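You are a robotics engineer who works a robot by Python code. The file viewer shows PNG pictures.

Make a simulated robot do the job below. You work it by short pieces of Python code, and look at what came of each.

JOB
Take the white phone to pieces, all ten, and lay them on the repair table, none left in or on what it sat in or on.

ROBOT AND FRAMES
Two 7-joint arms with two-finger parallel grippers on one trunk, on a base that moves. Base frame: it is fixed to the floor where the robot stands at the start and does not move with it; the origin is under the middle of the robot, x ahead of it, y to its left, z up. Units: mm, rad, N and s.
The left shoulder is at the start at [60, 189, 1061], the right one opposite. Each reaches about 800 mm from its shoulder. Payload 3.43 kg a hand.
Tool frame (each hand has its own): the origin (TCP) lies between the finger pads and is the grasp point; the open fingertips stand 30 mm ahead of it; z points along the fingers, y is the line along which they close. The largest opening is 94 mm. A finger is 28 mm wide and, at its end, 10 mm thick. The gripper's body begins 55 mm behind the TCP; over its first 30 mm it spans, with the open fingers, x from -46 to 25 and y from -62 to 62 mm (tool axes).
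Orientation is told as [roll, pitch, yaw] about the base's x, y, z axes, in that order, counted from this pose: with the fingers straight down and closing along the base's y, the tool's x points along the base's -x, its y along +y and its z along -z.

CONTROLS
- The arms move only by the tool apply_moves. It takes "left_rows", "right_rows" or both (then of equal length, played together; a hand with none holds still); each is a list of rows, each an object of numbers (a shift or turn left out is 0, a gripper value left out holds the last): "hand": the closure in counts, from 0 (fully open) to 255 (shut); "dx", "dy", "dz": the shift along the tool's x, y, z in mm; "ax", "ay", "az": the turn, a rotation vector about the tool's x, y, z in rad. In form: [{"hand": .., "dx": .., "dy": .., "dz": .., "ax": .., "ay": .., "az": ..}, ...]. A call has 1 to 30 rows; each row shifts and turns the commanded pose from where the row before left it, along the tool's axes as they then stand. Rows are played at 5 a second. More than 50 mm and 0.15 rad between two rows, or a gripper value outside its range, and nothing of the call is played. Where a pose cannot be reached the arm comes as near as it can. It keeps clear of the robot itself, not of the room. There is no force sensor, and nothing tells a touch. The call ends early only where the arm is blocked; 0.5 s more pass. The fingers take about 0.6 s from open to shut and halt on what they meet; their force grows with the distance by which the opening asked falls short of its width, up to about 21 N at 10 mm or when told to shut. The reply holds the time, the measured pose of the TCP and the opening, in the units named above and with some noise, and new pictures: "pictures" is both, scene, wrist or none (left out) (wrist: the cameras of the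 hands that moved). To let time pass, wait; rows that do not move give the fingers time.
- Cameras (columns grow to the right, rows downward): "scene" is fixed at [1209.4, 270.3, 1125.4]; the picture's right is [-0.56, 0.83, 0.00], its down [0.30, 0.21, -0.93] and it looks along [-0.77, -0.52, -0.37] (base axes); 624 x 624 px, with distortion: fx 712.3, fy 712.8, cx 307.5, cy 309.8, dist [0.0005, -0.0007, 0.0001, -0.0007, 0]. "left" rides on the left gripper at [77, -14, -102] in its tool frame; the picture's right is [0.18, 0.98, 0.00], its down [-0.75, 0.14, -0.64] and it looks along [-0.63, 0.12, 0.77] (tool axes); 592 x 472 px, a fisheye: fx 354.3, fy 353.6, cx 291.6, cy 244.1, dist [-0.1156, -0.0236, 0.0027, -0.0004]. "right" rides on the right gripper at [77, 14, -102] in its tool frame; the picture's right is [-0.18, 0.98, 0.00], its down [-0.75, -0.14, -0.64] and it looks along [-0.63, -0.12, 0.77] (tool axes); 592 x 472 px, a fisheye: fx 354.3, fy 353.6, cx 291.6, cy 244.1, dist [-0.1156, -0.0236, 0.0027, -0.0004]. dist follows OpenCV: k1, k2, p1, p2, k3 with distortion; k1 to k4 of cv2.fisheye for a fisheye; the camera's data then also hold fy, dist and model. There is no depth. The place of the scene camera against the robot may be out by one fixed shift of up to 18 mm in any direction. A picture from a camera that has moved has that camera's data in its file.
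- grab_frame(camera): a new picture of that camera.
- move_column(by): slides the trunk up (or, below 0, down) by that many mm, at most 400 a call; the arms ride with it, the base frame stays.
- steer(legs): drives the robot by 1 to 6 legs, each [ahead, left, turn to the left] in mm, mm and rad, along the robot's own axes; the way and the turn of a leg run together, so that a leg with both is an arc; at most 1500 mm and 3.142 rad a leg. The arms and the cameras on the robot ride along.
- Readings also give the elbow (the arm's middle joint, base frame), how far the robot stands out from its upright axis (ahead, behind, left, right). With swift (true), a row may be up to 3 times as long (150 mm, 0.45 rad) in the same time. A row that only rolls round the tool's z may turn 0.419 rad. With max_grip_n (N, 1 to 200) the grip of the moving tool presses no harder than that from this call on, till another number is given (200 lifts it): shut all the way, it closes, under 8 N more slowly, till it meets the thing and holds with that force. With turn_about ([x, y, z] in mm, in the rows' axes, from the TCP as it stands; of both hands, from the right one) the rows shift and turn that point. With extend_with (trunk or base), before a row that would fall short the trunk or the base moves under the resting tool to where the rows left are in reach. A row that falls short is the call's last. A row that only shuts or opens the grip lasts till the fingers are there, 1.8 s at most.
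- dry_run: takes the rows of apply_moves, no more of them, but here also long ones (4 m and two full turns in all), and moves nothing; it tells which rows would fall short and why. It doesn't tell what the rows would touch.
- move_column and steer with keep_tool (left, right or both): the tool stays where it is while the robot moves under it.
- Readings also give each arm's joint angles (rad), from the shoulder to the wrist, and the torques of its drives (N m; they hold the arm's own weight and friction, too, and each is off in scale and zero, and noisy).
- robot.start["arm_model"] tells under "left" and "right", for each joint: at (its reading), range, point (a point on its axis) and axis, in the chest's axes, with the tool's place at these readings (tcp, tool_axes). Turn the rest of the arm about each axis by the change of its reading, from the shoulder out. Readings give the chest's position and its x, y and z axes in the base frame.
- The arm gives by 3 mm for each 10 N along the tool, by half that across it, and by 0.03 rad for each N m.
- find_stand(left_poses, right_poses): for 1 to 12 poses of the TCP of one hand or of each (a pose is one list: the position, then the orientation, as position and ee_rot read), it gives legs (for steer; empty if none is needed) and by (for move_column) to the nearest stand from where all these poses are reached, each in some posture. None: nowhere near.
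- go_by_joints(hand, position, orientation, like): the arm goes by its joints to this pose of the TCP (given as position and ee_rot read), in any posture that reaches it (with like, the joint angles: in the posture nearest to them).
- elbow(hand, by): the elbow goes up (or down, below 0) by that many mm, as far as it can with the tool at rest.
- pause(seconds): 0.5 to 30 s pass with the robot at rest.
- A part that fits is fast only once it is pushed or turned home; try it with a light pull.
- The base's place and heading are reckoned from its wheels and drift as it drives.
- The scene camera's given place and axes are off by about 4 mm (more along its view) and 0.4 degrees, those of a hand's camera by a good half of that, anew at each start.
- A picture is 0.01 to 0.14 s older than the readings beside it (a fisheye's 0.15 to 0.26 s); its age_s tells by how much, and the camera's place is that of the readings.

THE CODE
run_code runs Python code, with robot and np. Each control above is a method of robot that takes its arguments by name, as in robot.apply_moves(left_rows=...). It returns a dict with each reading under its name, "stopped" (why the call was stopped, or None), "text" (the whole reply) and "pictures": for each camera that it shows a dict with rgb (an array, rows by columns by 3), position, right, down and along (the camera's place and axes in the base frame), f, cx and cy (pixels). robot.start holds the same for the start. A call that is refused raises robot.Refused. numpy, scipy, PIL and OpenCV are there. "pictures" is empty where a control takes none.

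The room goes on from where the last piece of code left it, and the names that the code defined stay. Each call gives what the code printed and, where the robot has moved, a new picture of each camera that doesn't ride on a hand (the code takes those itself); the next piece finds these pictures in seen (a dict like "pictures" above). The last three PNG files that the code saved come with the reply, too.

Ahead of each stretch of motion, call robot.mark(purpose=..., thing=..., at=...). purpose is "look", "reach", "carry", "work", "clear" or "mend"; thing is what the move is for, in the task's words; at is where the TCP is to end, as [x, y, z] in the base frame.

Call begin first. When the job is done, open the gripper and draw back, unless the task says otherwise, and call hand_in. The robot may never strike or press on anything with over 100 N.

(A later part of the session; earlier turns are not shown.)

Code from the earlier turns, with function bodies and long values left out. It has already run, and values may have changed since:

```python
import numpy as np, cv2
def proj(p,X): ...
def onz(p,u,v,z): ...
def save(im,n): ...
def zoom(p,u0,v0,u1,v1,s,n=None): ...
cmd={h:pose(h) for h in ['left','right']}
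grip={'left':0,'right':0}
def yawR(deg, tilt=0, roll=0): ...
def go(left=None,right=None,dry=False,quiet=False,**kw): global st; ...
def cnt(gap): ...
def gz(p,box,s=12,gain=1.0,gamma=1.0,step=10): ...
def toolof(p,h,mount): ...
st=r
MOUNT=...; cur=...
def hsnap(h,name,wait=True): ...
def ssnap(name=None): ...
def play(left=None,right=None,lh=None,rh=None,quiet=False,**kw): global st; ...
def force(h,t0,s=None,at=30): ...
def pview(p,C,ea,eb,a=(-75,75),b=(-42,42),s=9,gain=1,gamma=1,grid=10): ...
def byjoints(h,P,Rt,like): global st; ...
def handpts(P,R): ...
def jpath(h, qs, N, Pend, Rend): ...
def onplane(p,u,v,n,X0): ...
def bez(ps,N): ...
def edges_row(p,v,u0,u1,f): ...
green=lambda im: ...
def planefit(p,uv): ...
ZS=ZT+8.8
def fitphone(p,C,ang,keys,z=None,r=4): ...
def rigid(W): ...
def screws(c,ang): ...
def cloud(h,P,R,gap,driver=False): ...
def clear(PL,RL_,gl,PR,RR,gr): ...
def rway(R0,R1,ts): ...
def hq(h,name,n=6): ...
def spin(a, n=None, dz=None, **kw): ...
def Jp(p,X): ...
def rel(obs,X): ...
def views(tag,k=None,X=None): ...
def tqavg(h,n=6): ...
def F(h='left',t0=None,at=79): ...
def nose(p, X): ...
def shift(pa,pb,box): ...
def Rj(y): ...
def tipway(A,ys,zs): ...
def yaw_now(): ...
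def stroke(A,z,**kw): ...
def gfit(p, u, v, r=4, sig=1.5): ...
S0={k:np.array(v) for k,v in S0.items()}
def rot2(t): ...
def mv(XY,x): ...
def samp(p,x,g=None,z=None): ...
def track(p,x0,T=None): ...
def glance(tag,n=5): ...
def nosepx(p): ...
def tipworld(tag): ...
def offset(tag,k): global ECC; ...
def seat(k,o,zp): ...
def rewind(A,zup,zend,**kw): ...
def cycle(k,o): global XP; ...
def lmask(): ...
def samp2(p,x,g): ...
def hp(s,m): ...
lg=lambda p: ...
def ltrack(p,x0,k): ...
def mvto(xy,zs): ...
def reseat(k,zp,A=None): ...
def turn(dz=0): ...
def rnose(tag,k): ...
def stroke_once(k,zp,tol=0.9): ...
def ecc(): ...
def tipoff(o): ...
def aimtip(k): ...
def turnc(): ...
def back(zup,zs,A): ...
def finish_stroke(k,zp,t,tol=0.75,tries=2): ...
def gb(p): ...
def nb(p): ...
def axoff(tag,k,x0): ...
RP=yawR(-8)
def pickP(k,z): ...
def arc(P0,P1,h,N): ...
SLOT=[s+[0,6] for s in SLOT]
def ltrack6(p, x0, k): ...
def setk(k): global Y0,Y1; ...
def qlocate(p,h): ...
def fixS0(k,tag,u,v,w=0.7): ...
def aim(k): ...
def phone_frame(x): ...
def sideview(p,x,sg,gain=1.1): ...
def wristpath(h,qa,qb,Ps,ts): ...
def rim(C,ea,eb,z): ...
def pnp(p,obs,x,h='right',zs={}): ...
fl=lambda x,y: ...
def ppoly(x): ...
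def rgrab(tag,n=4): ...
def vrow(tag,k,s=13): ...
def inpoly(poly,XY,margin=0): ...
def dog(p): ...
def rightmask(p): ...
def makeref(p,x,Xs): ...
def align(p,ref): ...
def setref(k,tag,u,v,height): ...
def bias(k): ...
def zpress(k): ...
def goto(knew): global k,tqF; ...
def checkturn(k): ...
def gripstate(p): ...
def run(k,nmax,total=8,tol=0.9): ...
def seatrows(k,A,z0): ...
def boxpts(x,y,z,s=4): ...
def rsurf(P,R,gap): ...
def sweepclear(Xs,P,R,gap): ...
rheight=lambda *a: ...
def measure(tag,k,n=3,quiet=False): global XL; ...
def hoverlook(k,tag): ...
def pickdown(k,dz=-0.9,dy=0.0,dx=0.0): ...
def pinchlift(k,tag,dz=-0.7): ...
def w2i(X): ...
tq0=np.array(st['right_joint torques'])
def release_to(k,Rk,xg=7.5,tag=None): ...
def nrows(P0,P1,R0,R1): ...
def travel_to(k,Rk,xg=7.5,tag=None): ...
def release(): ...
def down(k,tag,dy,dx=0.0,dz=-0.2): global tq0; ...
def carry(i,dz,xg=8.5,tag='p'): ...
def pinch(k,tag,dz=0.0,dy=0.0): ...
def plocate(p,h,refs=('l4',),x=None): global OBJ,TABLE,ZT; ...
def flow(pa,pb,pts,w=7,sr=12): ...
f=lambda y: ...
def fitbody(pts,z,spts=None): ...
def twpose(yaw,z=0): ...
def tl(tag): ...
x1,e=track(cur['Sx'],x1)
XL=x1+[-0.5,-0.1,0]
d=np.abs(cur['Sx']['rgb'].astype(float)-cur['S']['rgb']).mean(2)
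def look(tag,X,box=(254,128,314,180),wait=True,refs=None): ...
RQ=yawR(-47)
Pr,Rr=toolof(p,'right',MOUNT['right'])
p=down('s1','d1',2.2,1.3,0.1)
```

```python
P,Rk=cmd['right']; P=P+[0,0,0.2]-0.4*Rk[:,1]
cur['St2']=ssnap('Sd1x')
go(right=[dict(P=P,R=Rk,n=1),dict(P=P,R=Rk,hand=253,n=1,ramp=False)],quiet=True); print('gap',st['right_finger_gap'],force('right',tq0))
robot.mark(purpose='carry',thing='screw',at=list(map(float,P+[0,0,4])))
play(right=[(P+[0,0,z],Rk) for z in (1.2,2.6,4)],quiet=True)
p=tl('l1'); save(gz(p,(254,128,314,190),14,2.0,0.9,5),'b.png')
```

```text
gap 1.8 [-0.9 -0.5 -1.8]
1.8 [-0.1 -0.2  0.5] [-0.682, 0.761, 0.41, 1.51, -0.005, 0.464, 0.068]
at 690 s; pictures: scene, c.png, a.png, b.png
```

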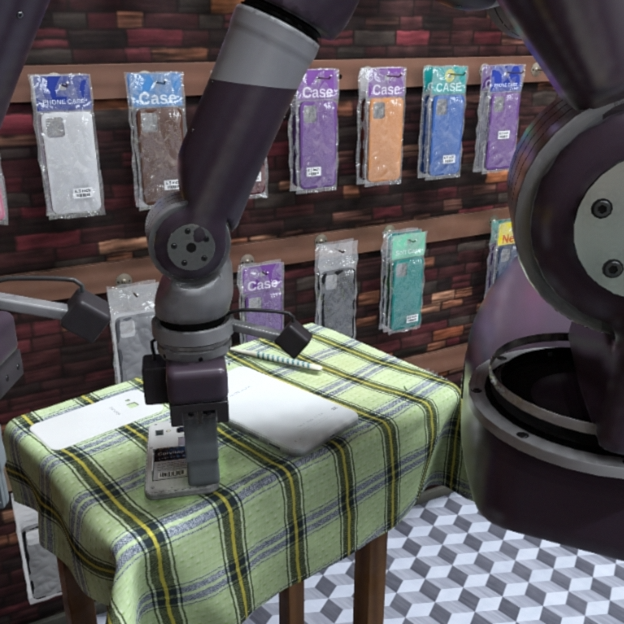

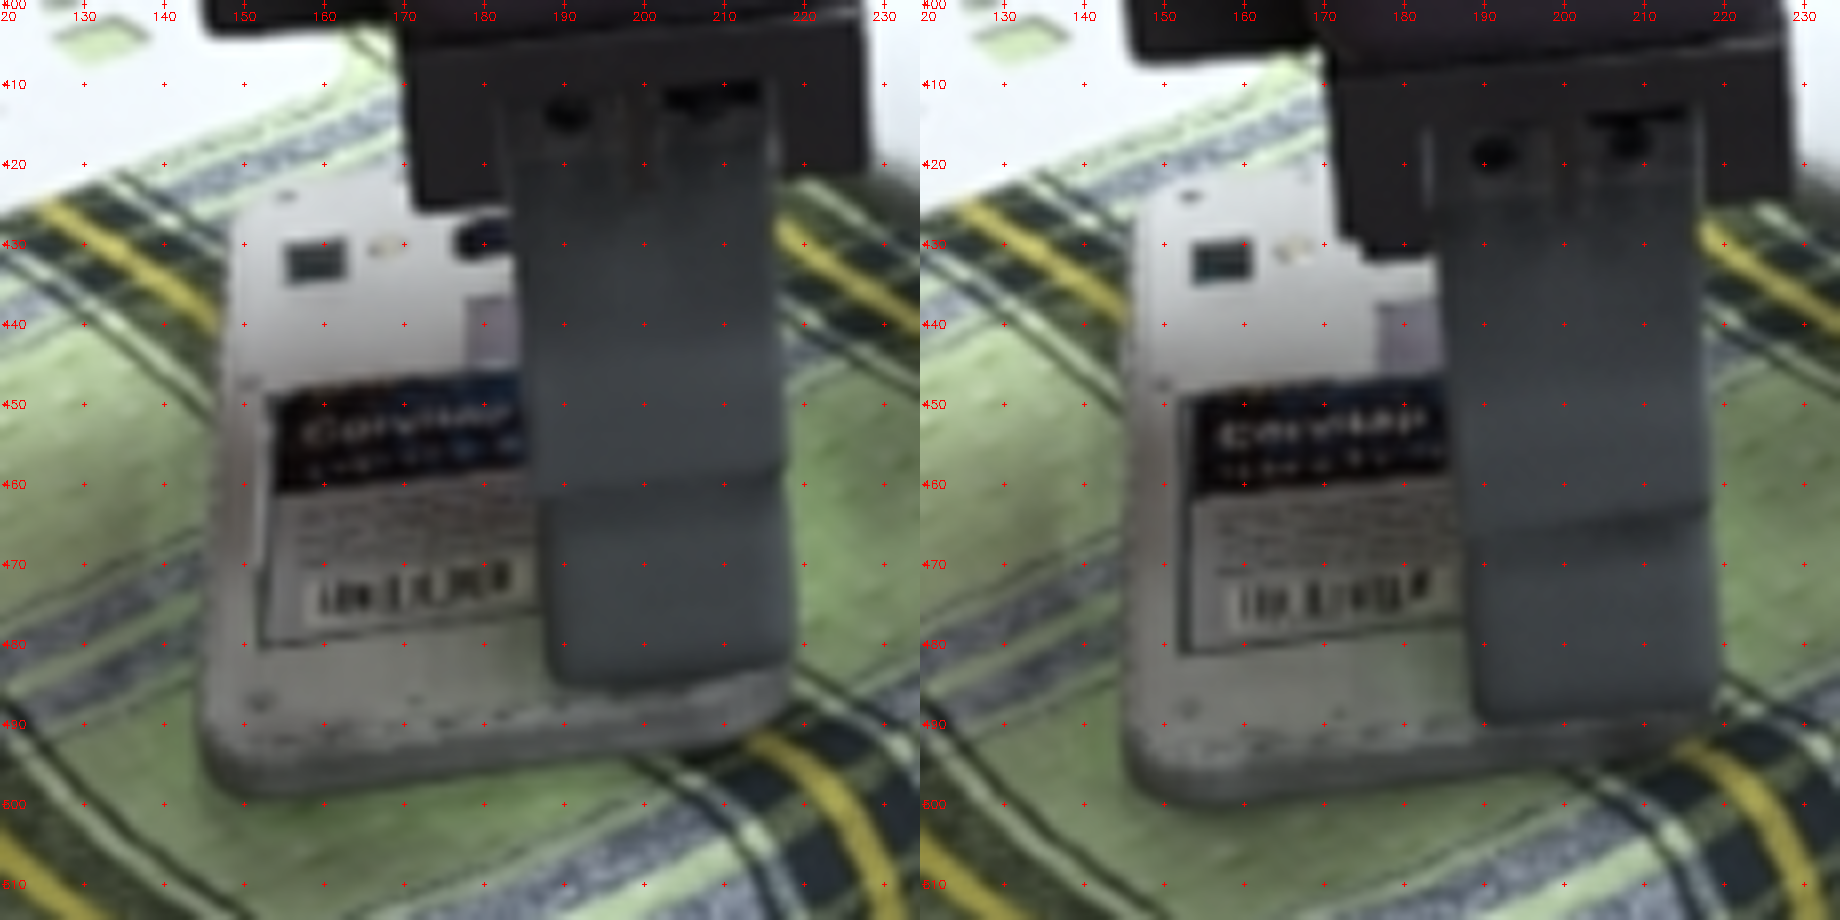

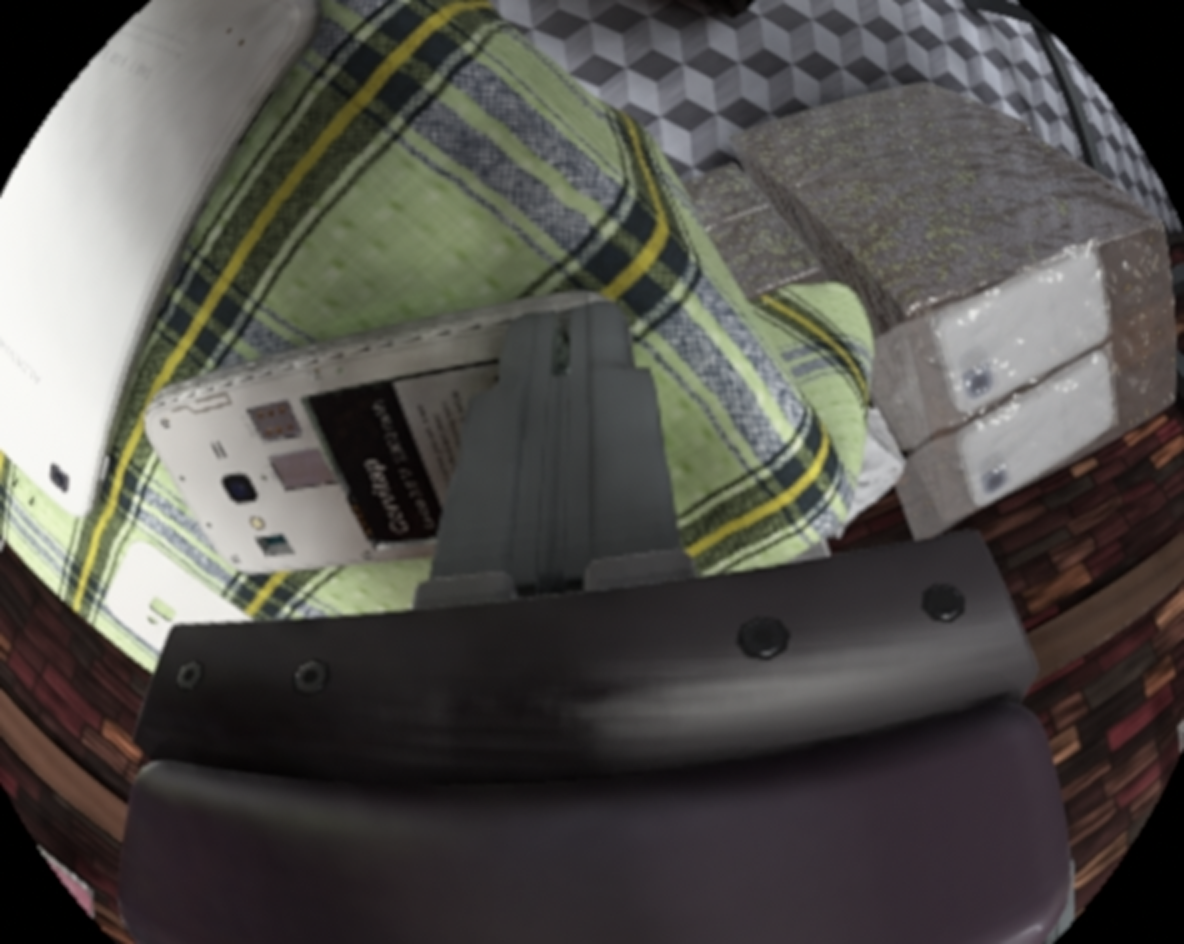

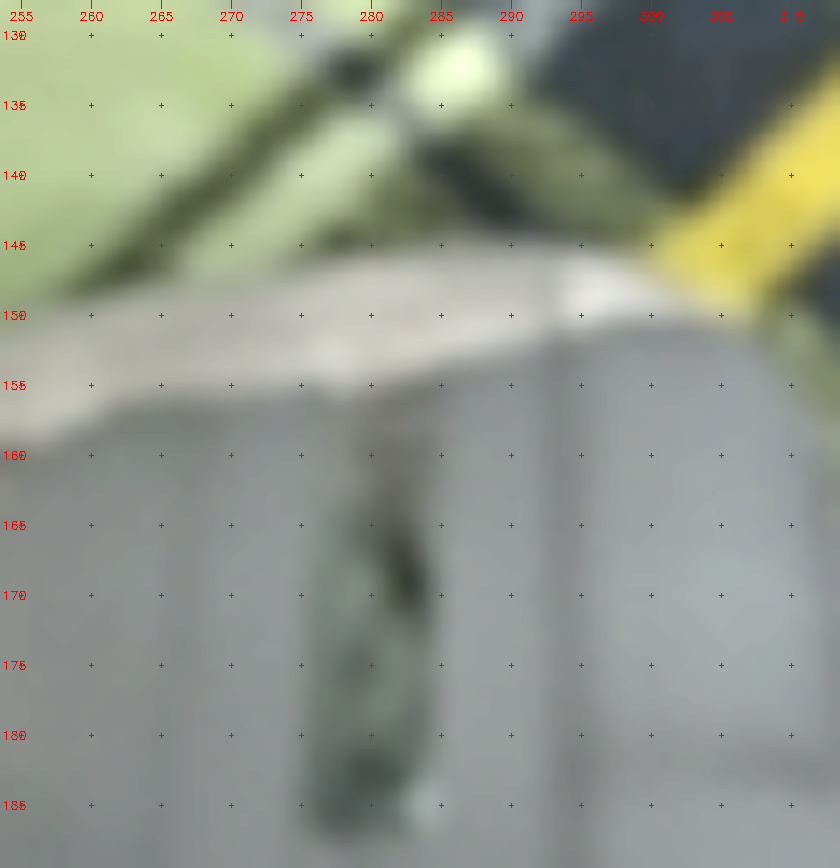

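```python
SG=np.array([7.5,-0.5,0]); P0,R0=cmd['right']; piv=P0+R0@SG; piv[2]=ZS+30+2.3
def twpose(yaw,z=0): 
    R=yawR(yaw); return (piv+[0,0,z]-R@SG,R)
robot.mark(purpose='work',thing='screw',at=list(map(float,twpose(20)[0])))
play(right=[twpose(-47,0.7)]+[twpose(y) for y in np.linspace(-47,20,10)[1:]],quiet=True)
p=tl('t1')
```

```text
0.0 [-0.1 -0.2 -0.5] [-0.698, 0.745, 0.429, 1.525, -0.01, 0.442, -1.082]
at 693 s; pictures: scene, c.png, a.png
```

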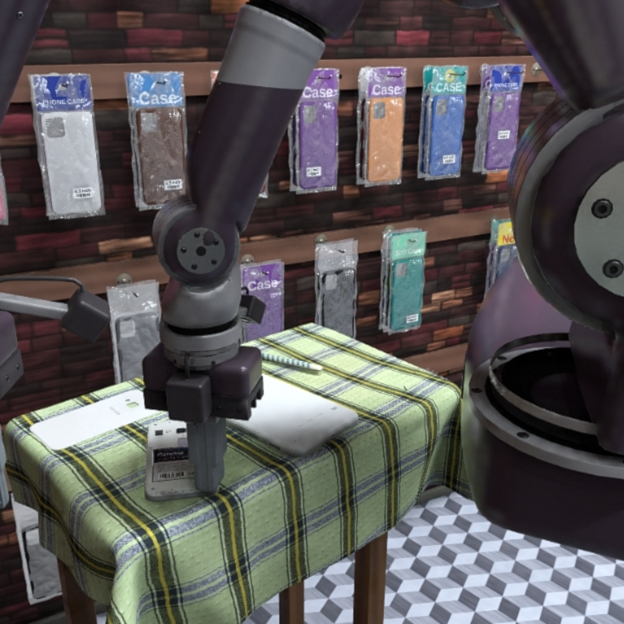

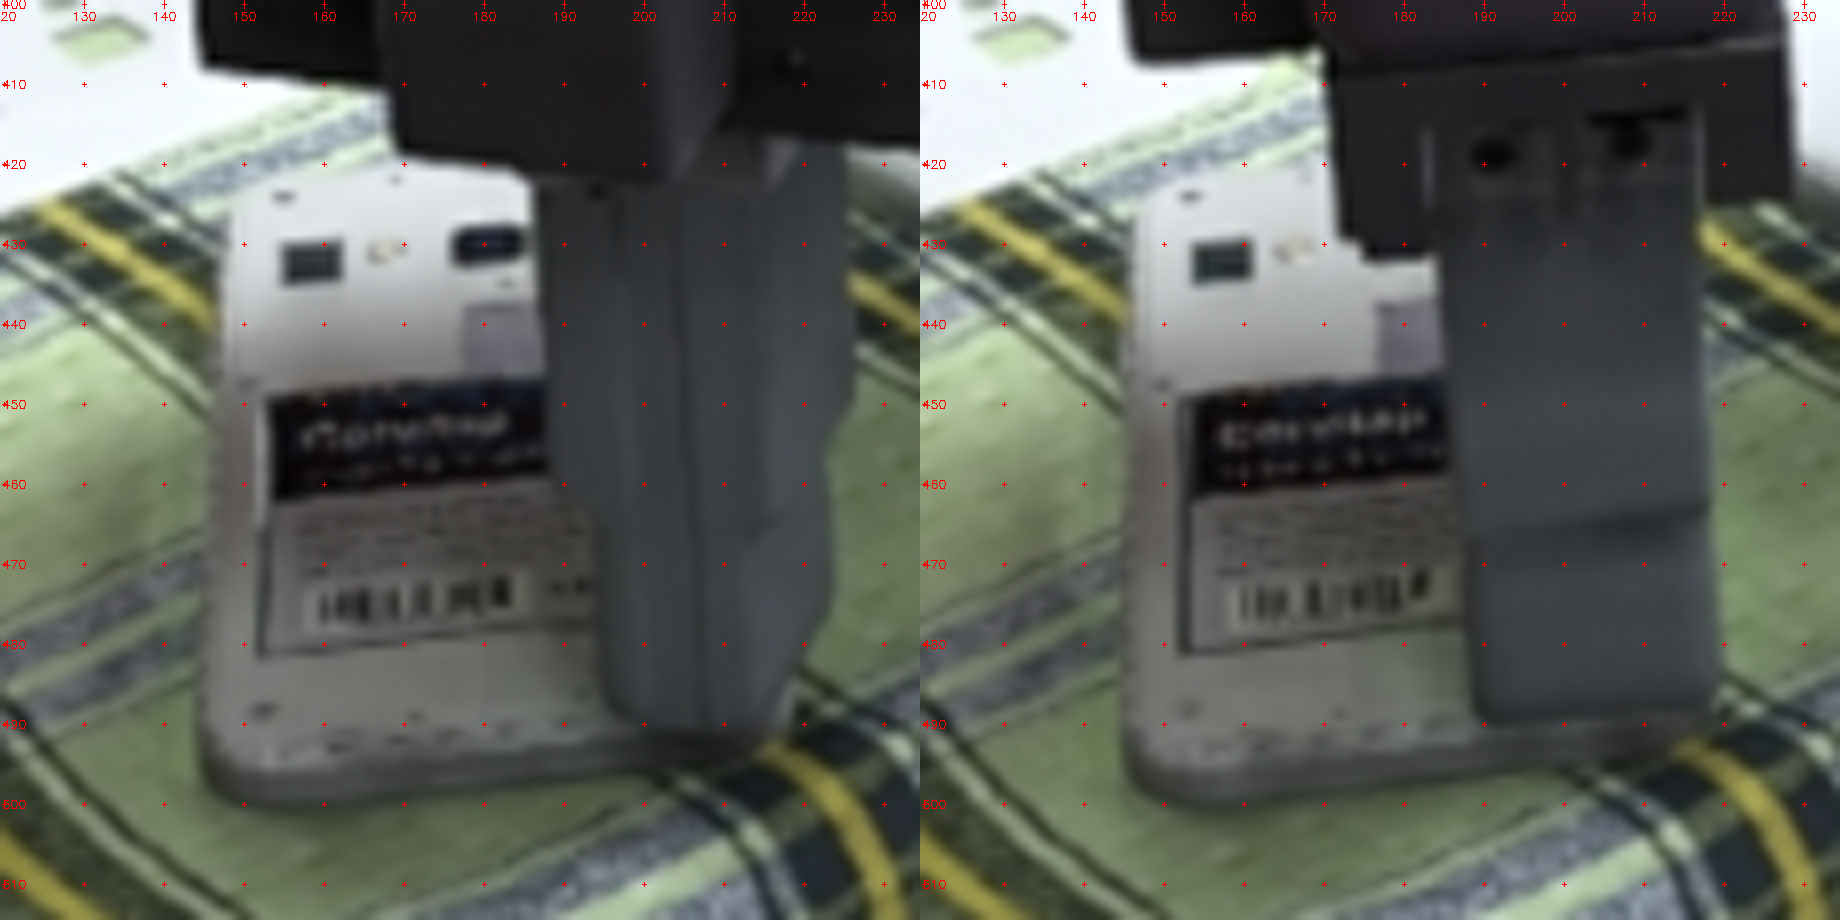

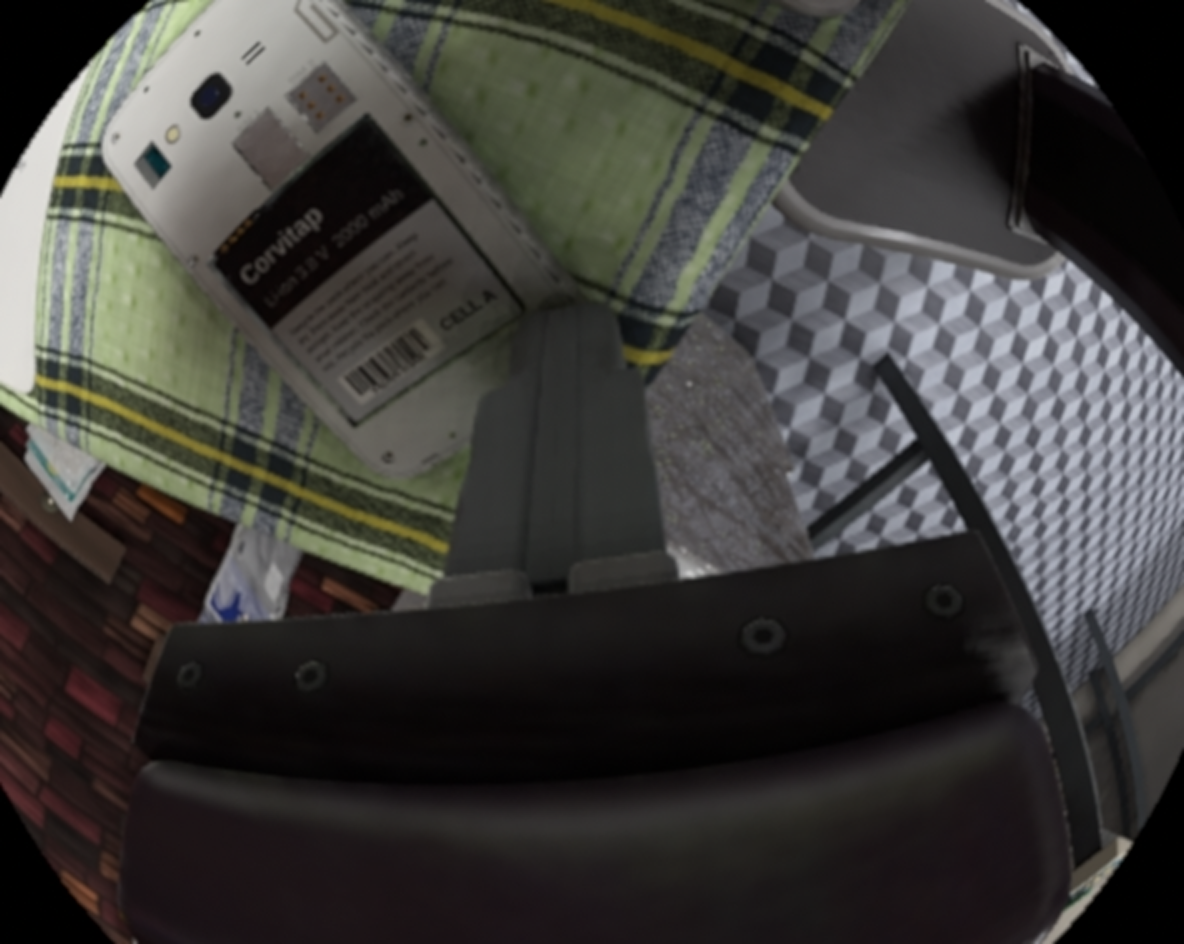

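```python
robot.mark(purpose='mend',thing='screw',at=list(map(float,twpose(-50,5)[0])))
ys=np.linspace(20,-50,10)[1:]
play(right=[twpose(20,2.5),twpose(20,4.5)]+[twpose(y,5) for y in ys],rh=[None,None]+[cnt(8.5)]*9,quiet=True)
p=look('h1b',np.r_[mv(S0['s1'],XL),ZS+1])
```

```text
located 18 [0.77 0.31 0.13] tips 7.43 predicted 278.4 162.7 in tool [ 6.88 -2.78 36.43] gap 7.9
at 696 s; pictures: scene, b.png, a.png
```

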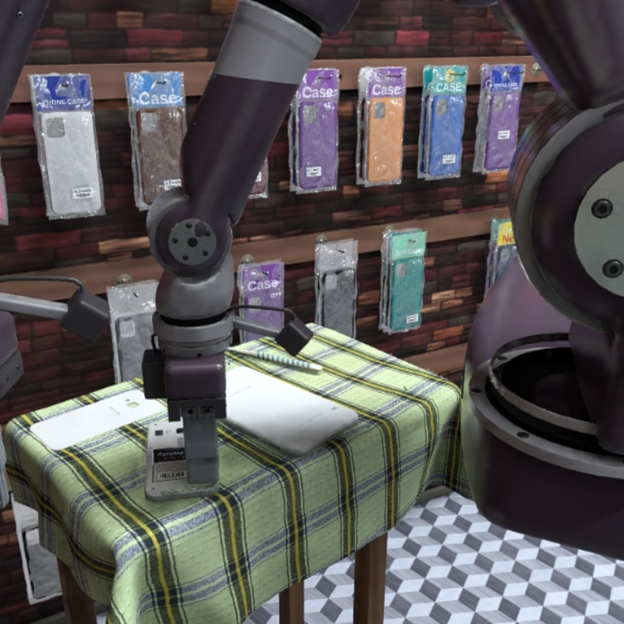

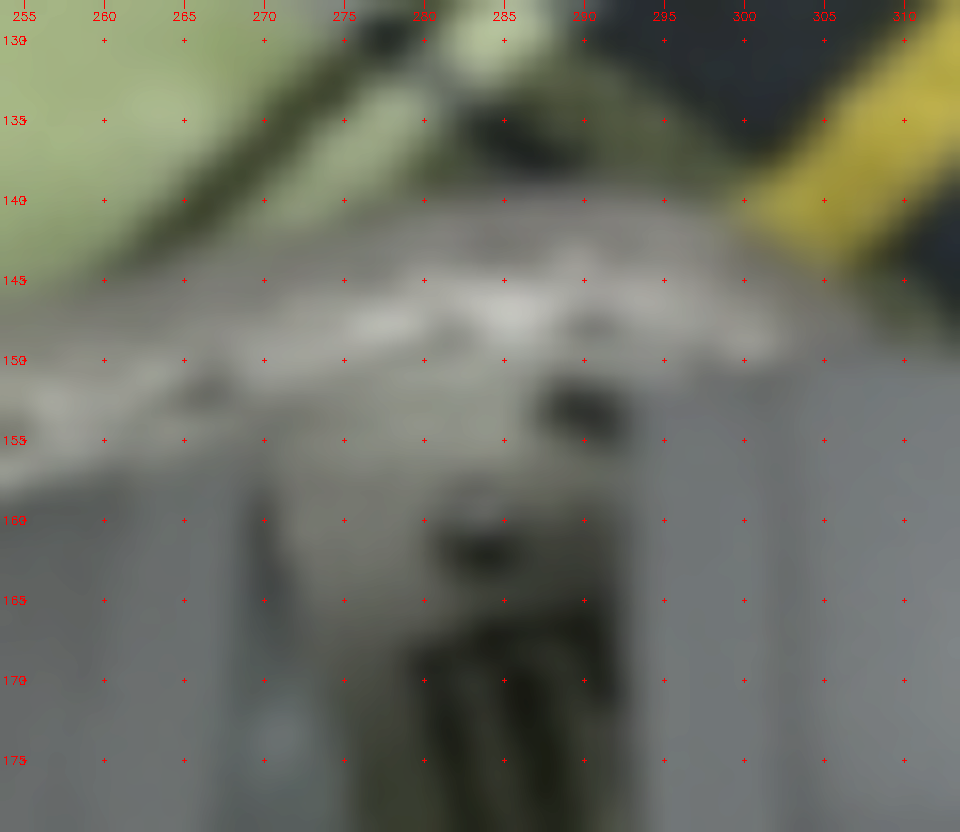

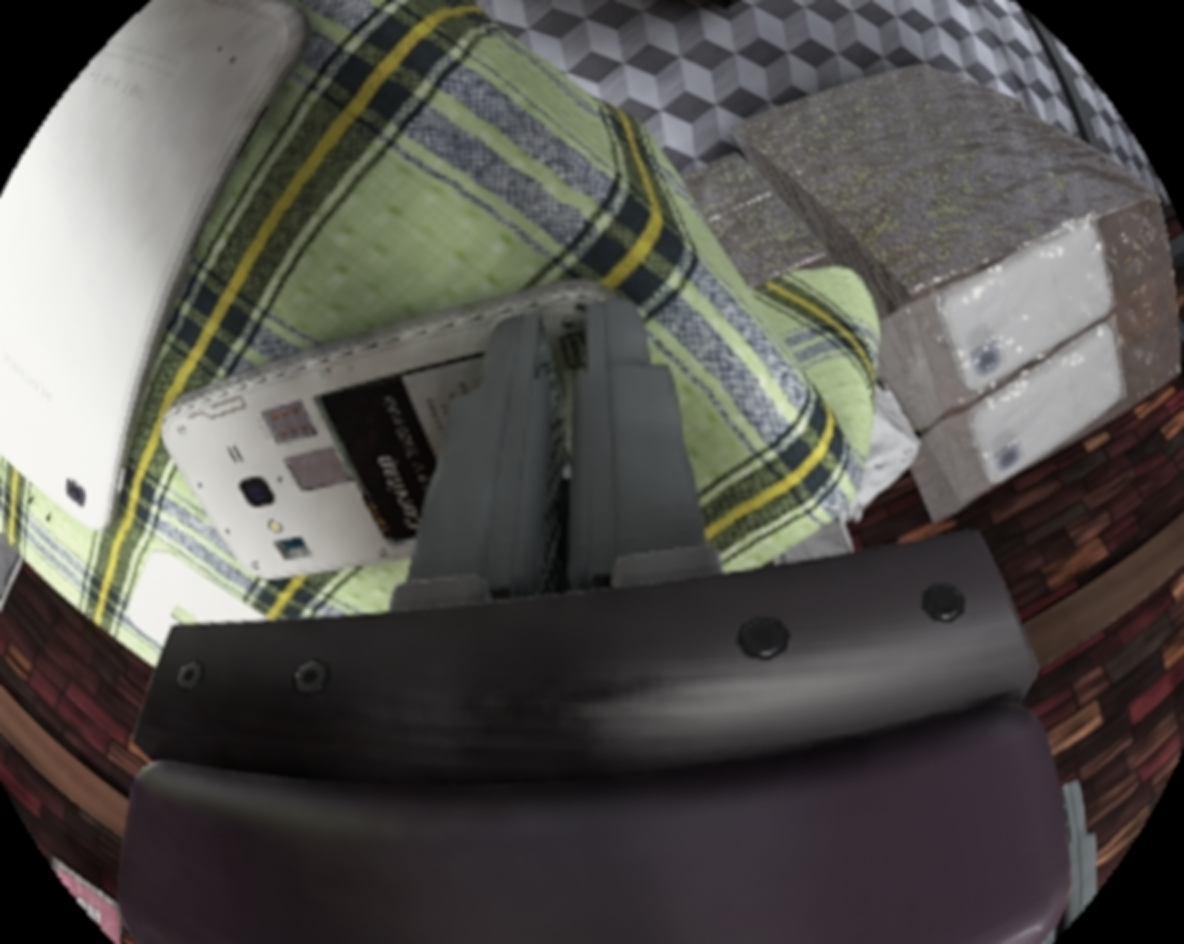

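```python
Pr,Rr=toolof(p,'right',MOUNT['right']); Xs1=onz(p,283.5,161,ZS+1.3); o=Rr.T@(Xs1-Pr); print(o)
tq0=np.array(st['right_joint torques']); P0,Rk=cmd['right']
P=np.r_[P0[:2]+(o[1]+0.5)*Rk[:2,1]+(o[0]-0.3)*Rk[:2,0]+[0.3,0.2],ZS+30+0.2]
robot.mark(purpose='reach',thing='screw',at=list(map(float,P)))
play(right=[(0.5*(P0+P)+[0,0,2.5],Rk),(P+[0,0,4.2],Rk),(P+[0,0,2],Rk),(P+[0,0,0.7],Rk),(P,Rk)],quiet=True)
p=look('d1b',Xs1,box=(254,150,314,202)); print(force('right',tq0))
```

```text
[ 7.43617945 -0.41439924 36.13191324]
located 16 [ 0.26 -0.07  0.24] tips 0.44 predicted 287.0 182.9 in tool [ 0.28 -0.16 29.14] gap 7.9
[-0.3 -0.2 -0.2]
at 698 s; pictures: scene, b.png, a.png
```

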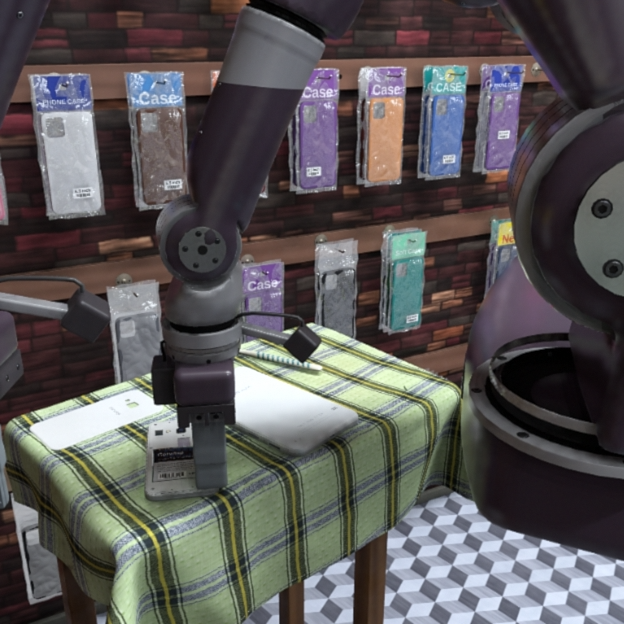

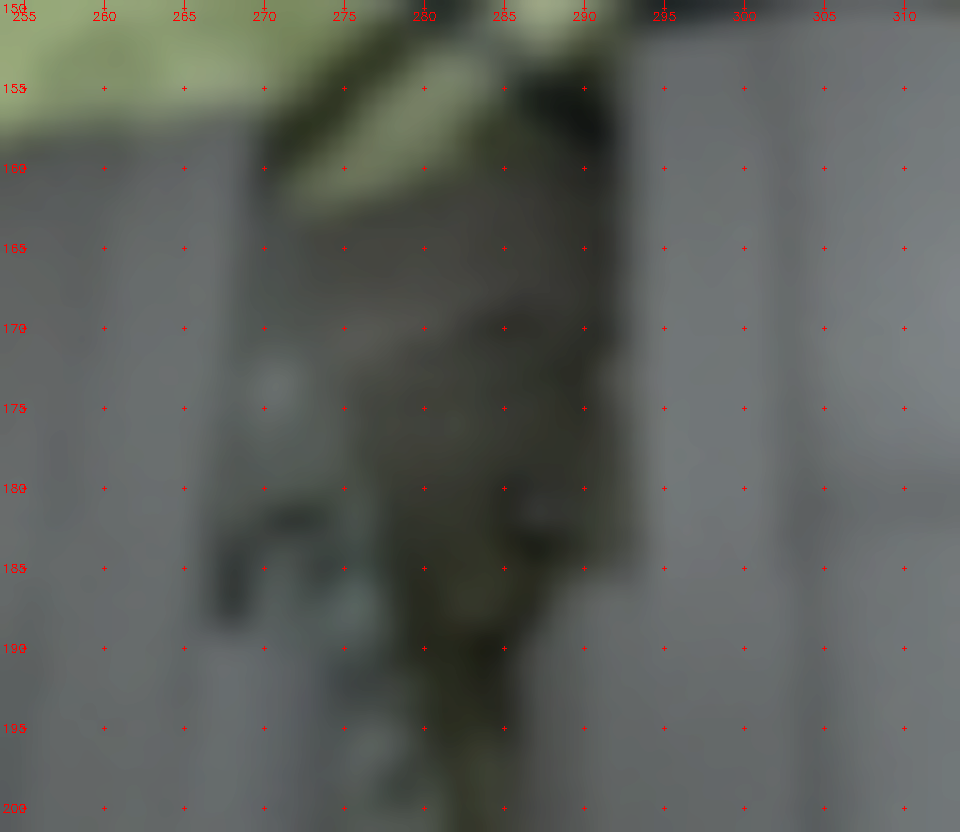

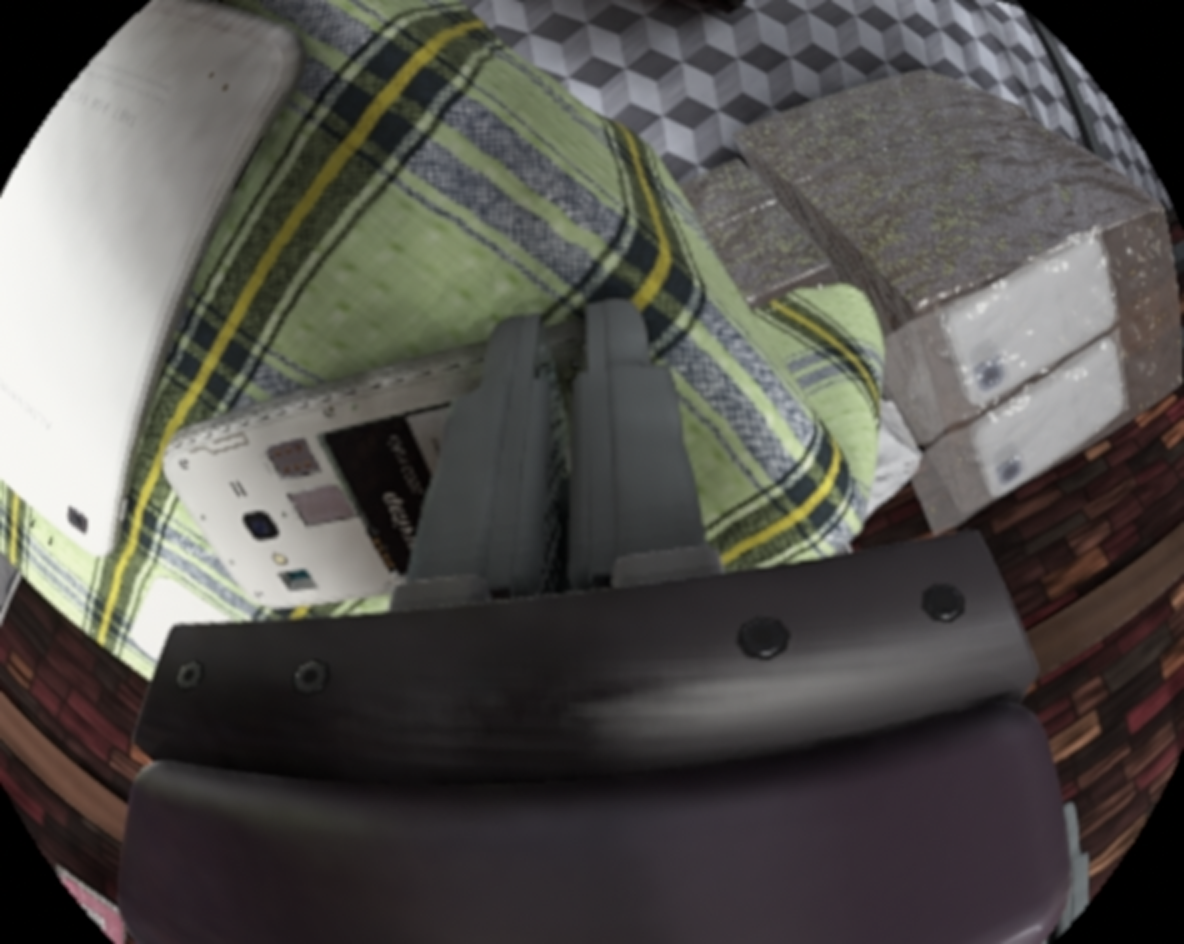

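```python
P,Rk=cmd['right']; P=P+[0,0,-0.3]+0.2*Rk[:,1]
go(right=[dict(P=P,R=Rk,n=1),dict(P=P,R=Rk,hand=253,n=1,ramp=False)],quiet=True); print('gap',st['right_finger_gap'],force('right',tq0))
cur['St2']=ssnap('Sd1y'); PT=P.copy()
if st['right_finger_gap']>0.8:
    robot.mark(purpose='work',thing='screw',at=list(map(float,P)))
    play(right=[(P,yawR(y)) for y in np.linspace(-50,10,6)[1:]],quiet=True)
p=tl('t1b')
```

```text
gap 1.7 [-0.  -0.4 -1.3]
1.7 [-0.2 -0.  -0.4] [-0.684, 0.737, 0.449, 1.522, -0.009, 0.433, -0.918]
at 700 s; pictures: scene, c.png, a.png
```

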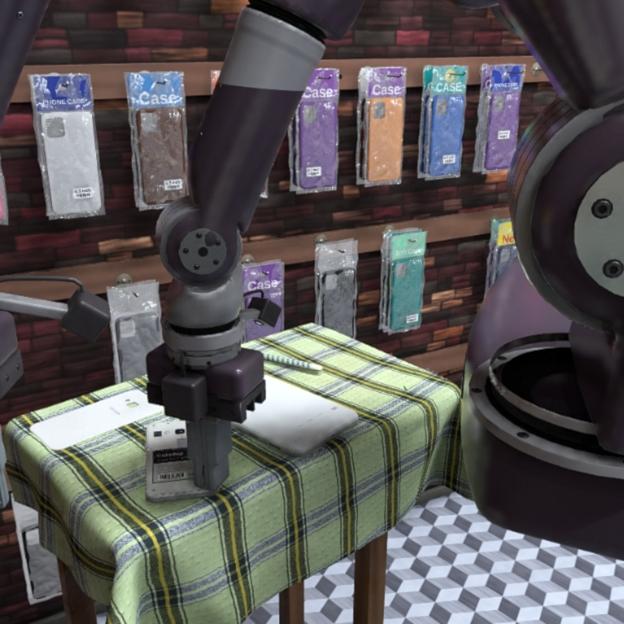

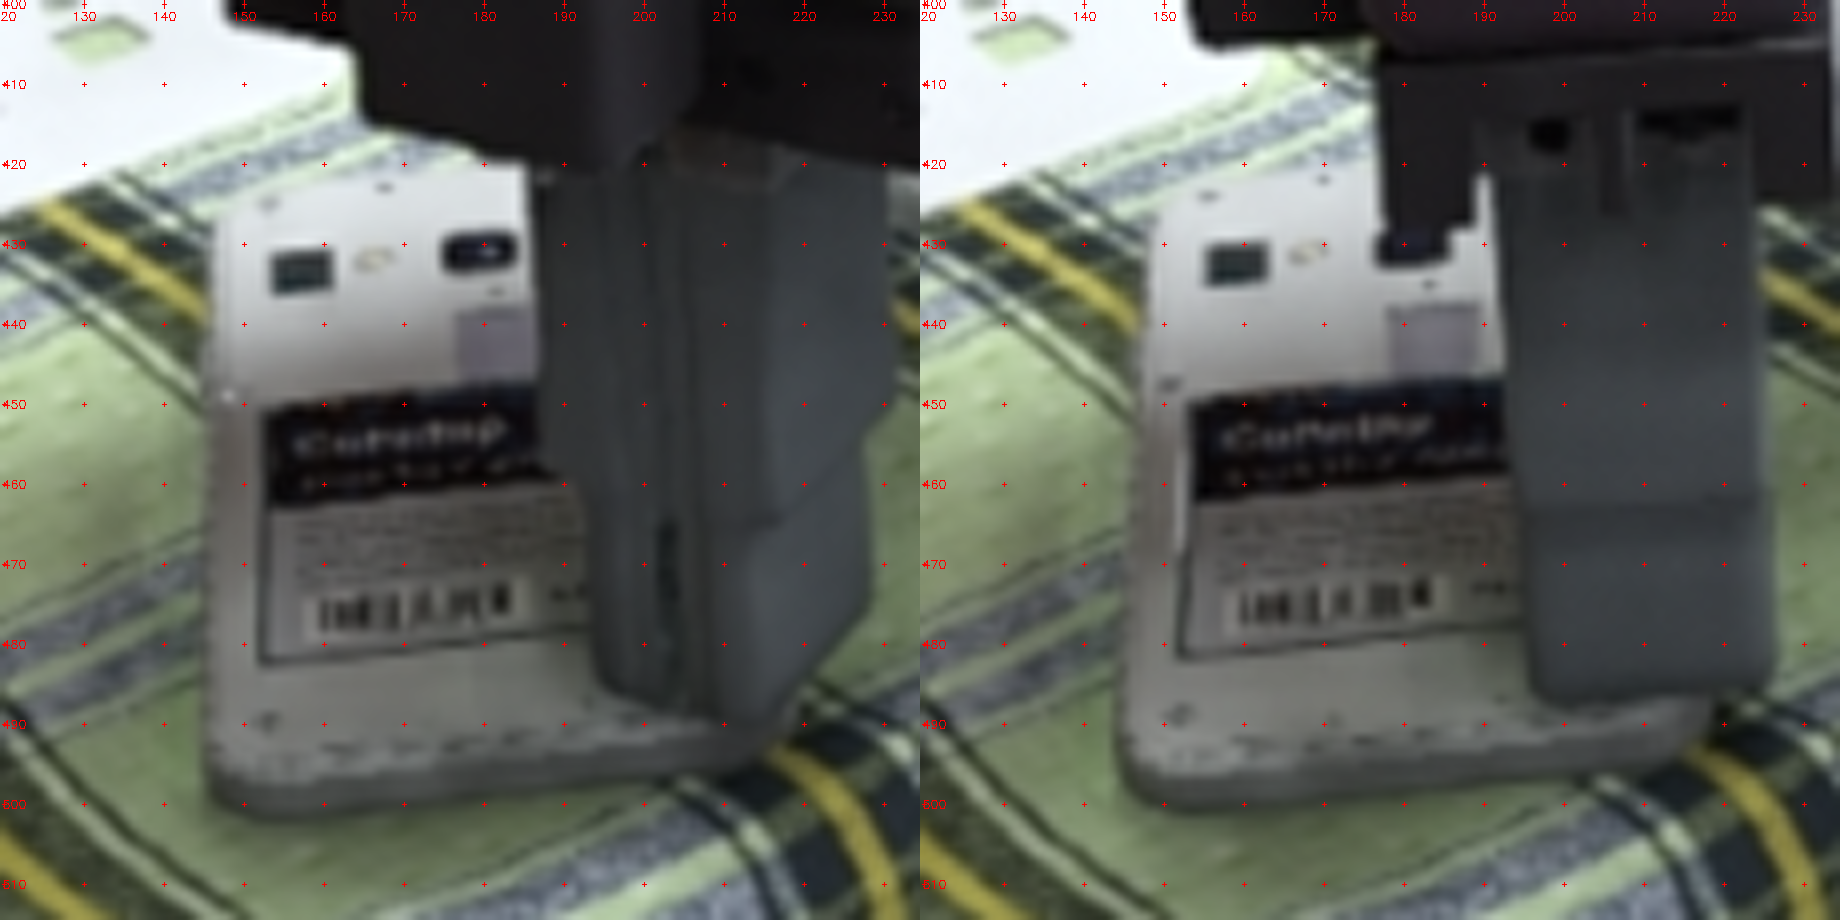

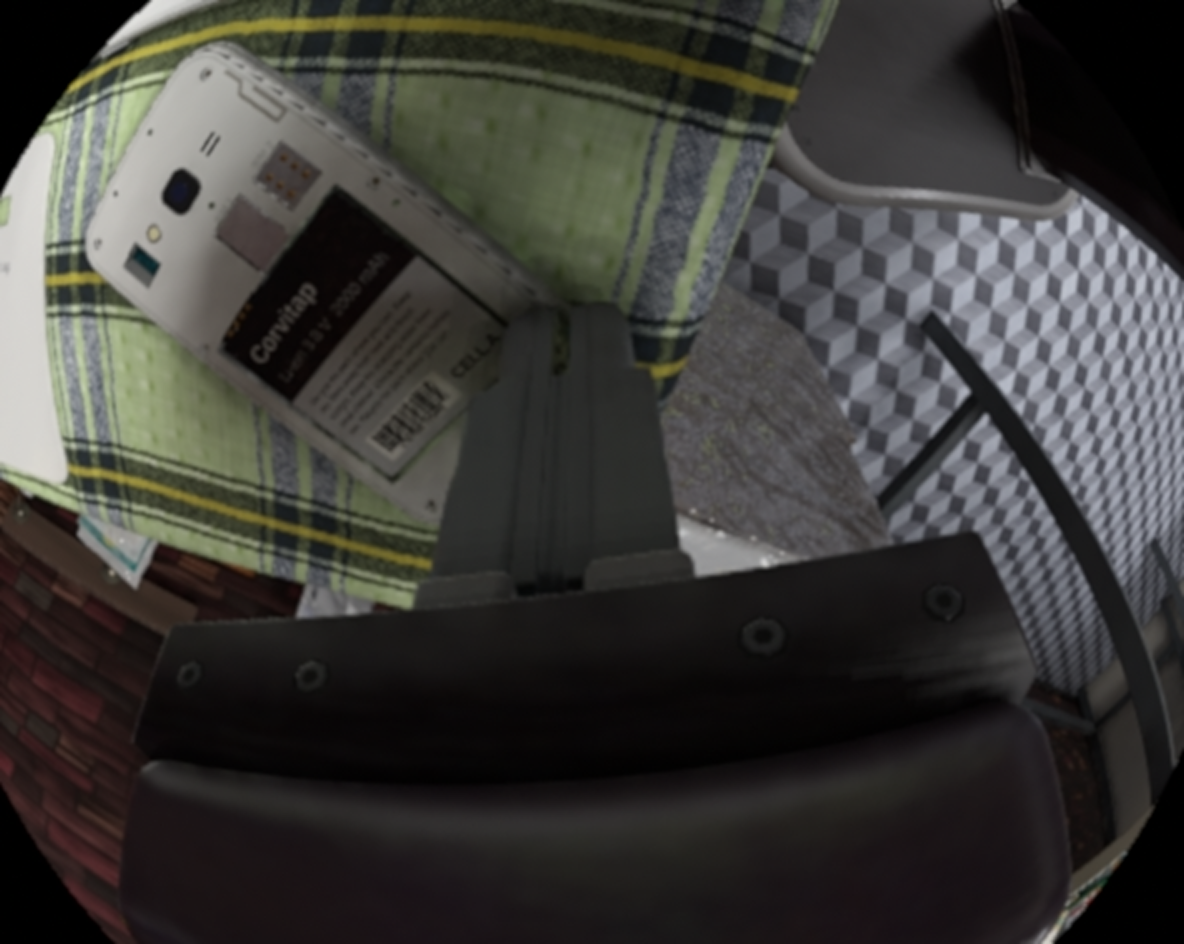

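```python
play(right=[(PT+[0,0,0.3*i/8],yawR(y)) for i,y in enumerate(np.linspace(10,118,10)[1:])],quiet=True)
print(st['right_finger_gap'],st['right_joint angles']); cur['St2']=ssnap('Sd1z')
if st['right_finger_gap']>0.8:
    robot.mark(purpose='carry',thing='screw',at=list(map(float,PT+[0,0,4])))
    play(right=[(PT+[0,0,z],yawR(118)) for z in (1.3,2.6,4)],quiet=True)
p=tl('t1c')
```

```text
1.7 [-0.679, 0.733, 0.456, 1.51, 0.01, 0.445, -2.833]
1.7 [ 0.3  0.1 -0.2] [-0.681, 0.724, 0.456, 1.517, 0.01, 0.449, -2.827]
at 704 s; pictures: scene, c.png, a.png
```

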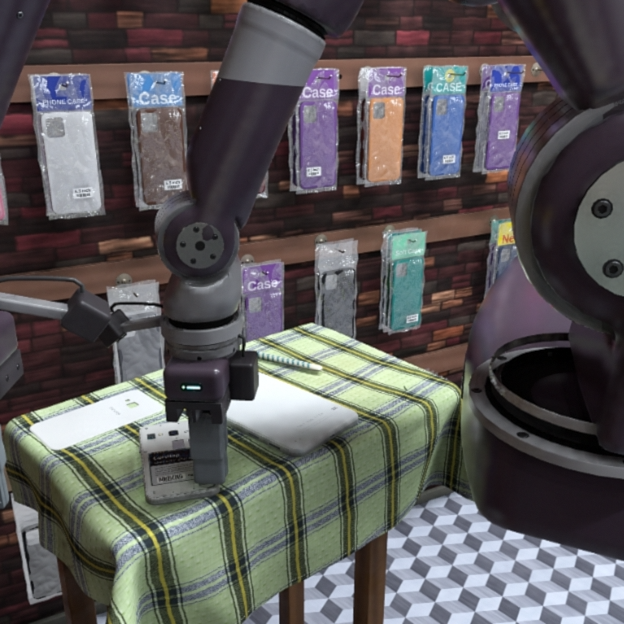

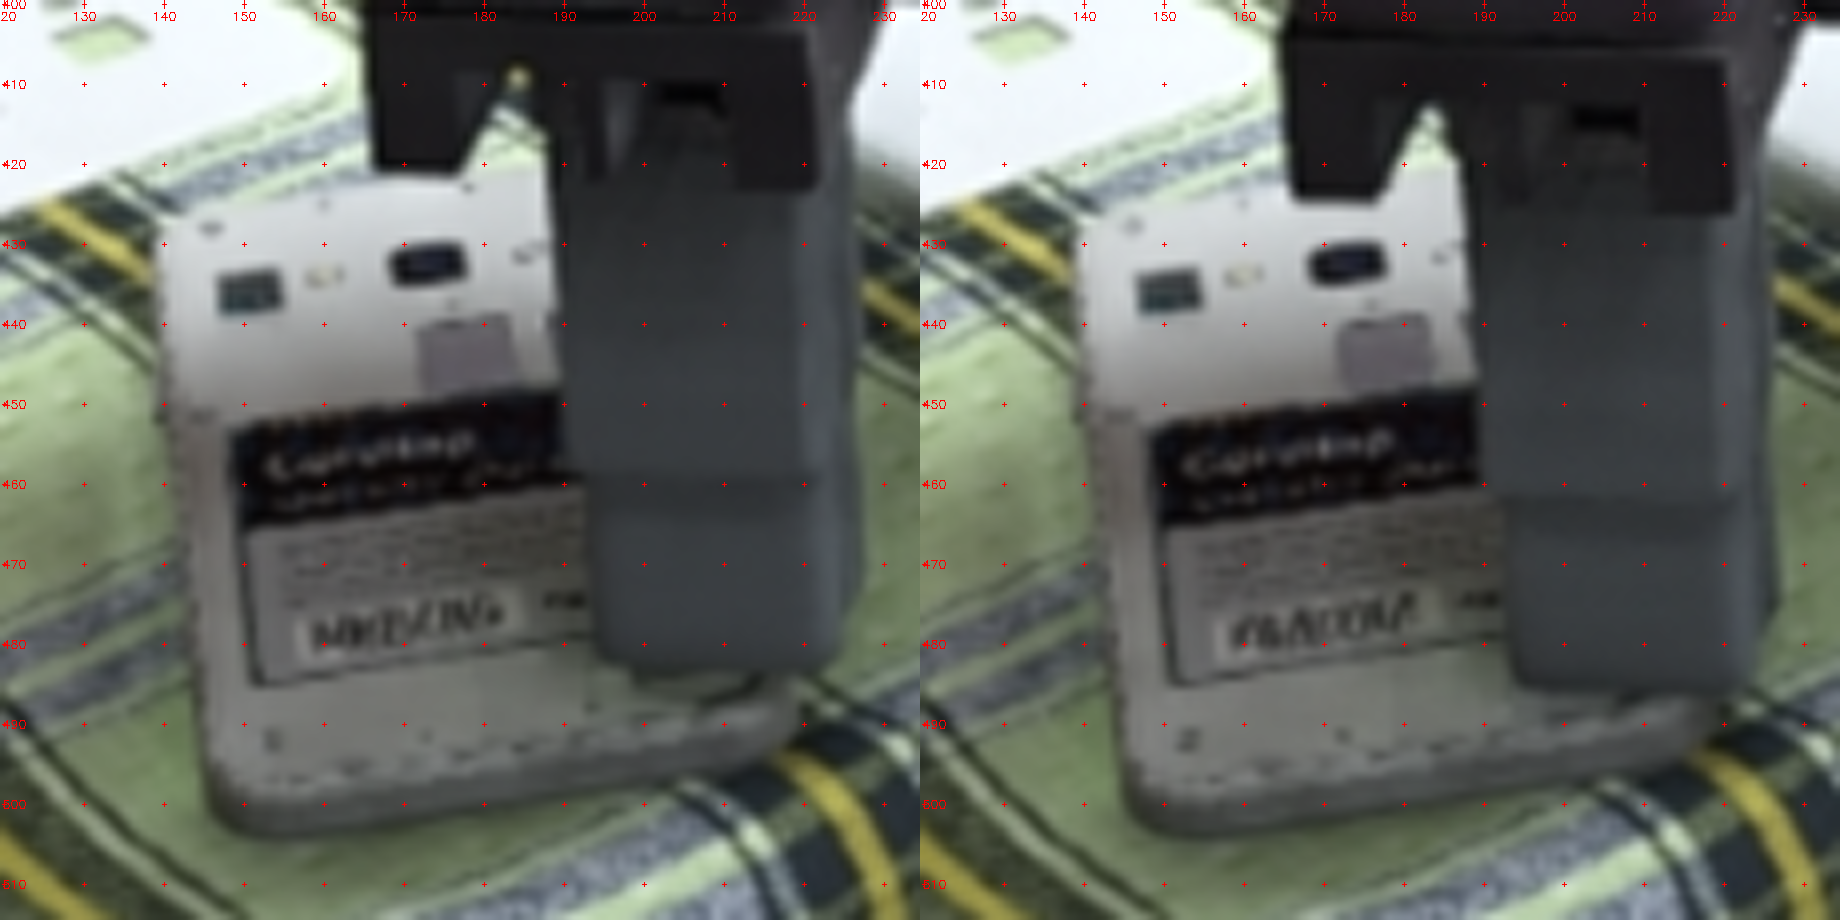

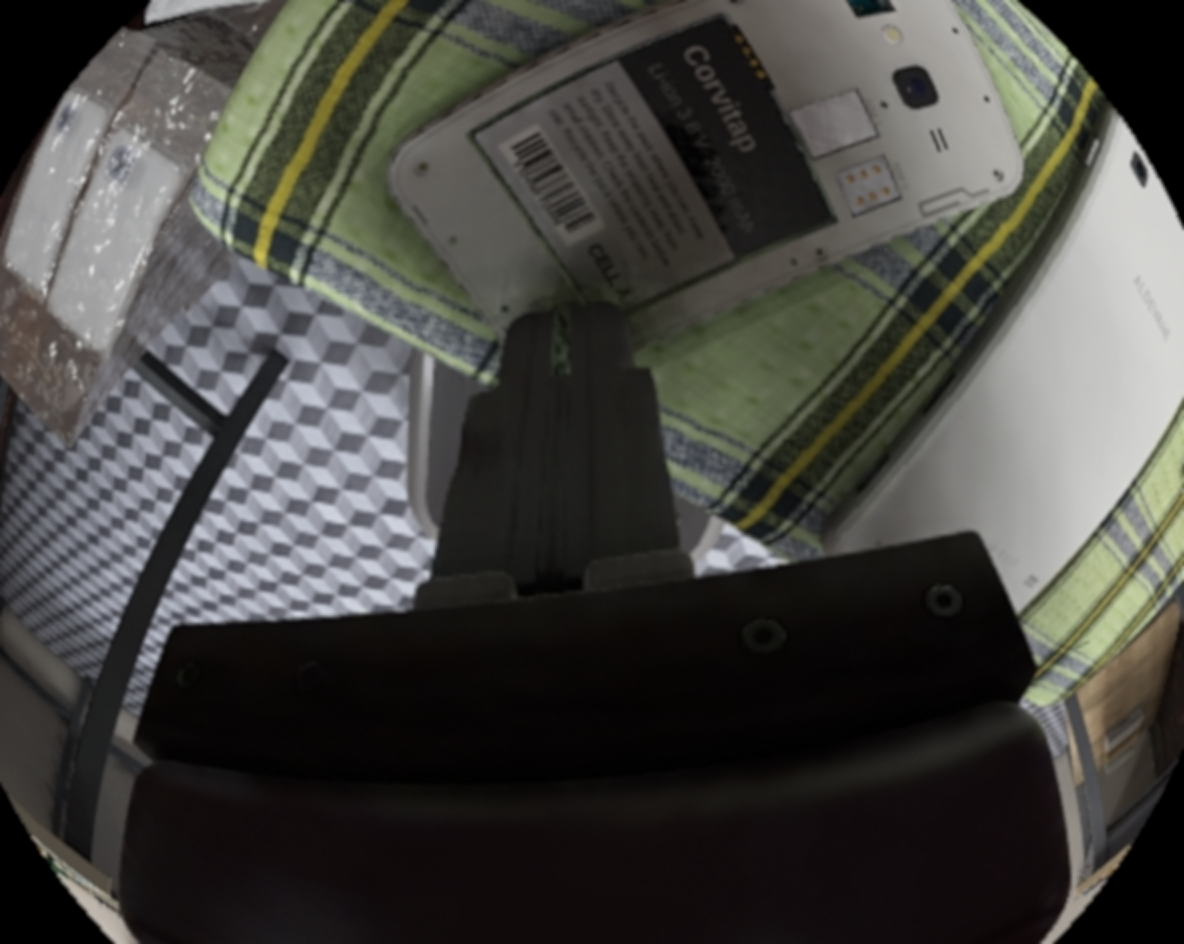

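```python
SLOT[5]=np.array([649.,-304.]); RPold=RP; RP=yawR(82)
p=carry(5,1.7,0.3,'p1'); RP=RPold
p=hsnap('right','p1'); p=hq('right','p1',8)
save(gz(p,(254,140,314,210),12,2.0,0.9,5),'c.png'); save(zoom(p,0,0,592,472,2),'a.png')
x1,e=track(ssnap('Sx'),XL+[3,0,0.05]); x1,e=track(cur['Sx'],x1); print(x1,e); XL=x1+[-0.5,-0.1,0]
print(phone_frame(XL)); save(gz(cur['Sx'],(120,400,235,515),8,1,1,10),'b.png')
```

```text
stopped None gap 1.7 reading [1.3 0.9 0.5]
[-6.25659171  0.98364702  0.51379393] 0.019618511199951172
(array([ 763.466734  , -195.30514463,  738.54293718]), array([0.6750982 , 0.73772788, 0.        ]), array([-0.73772788,  0.6750982 ,  0.        ]), np.float64(47.53822355001327))
at 708 s; pictures: scene, c.png, a.png, b.png
```

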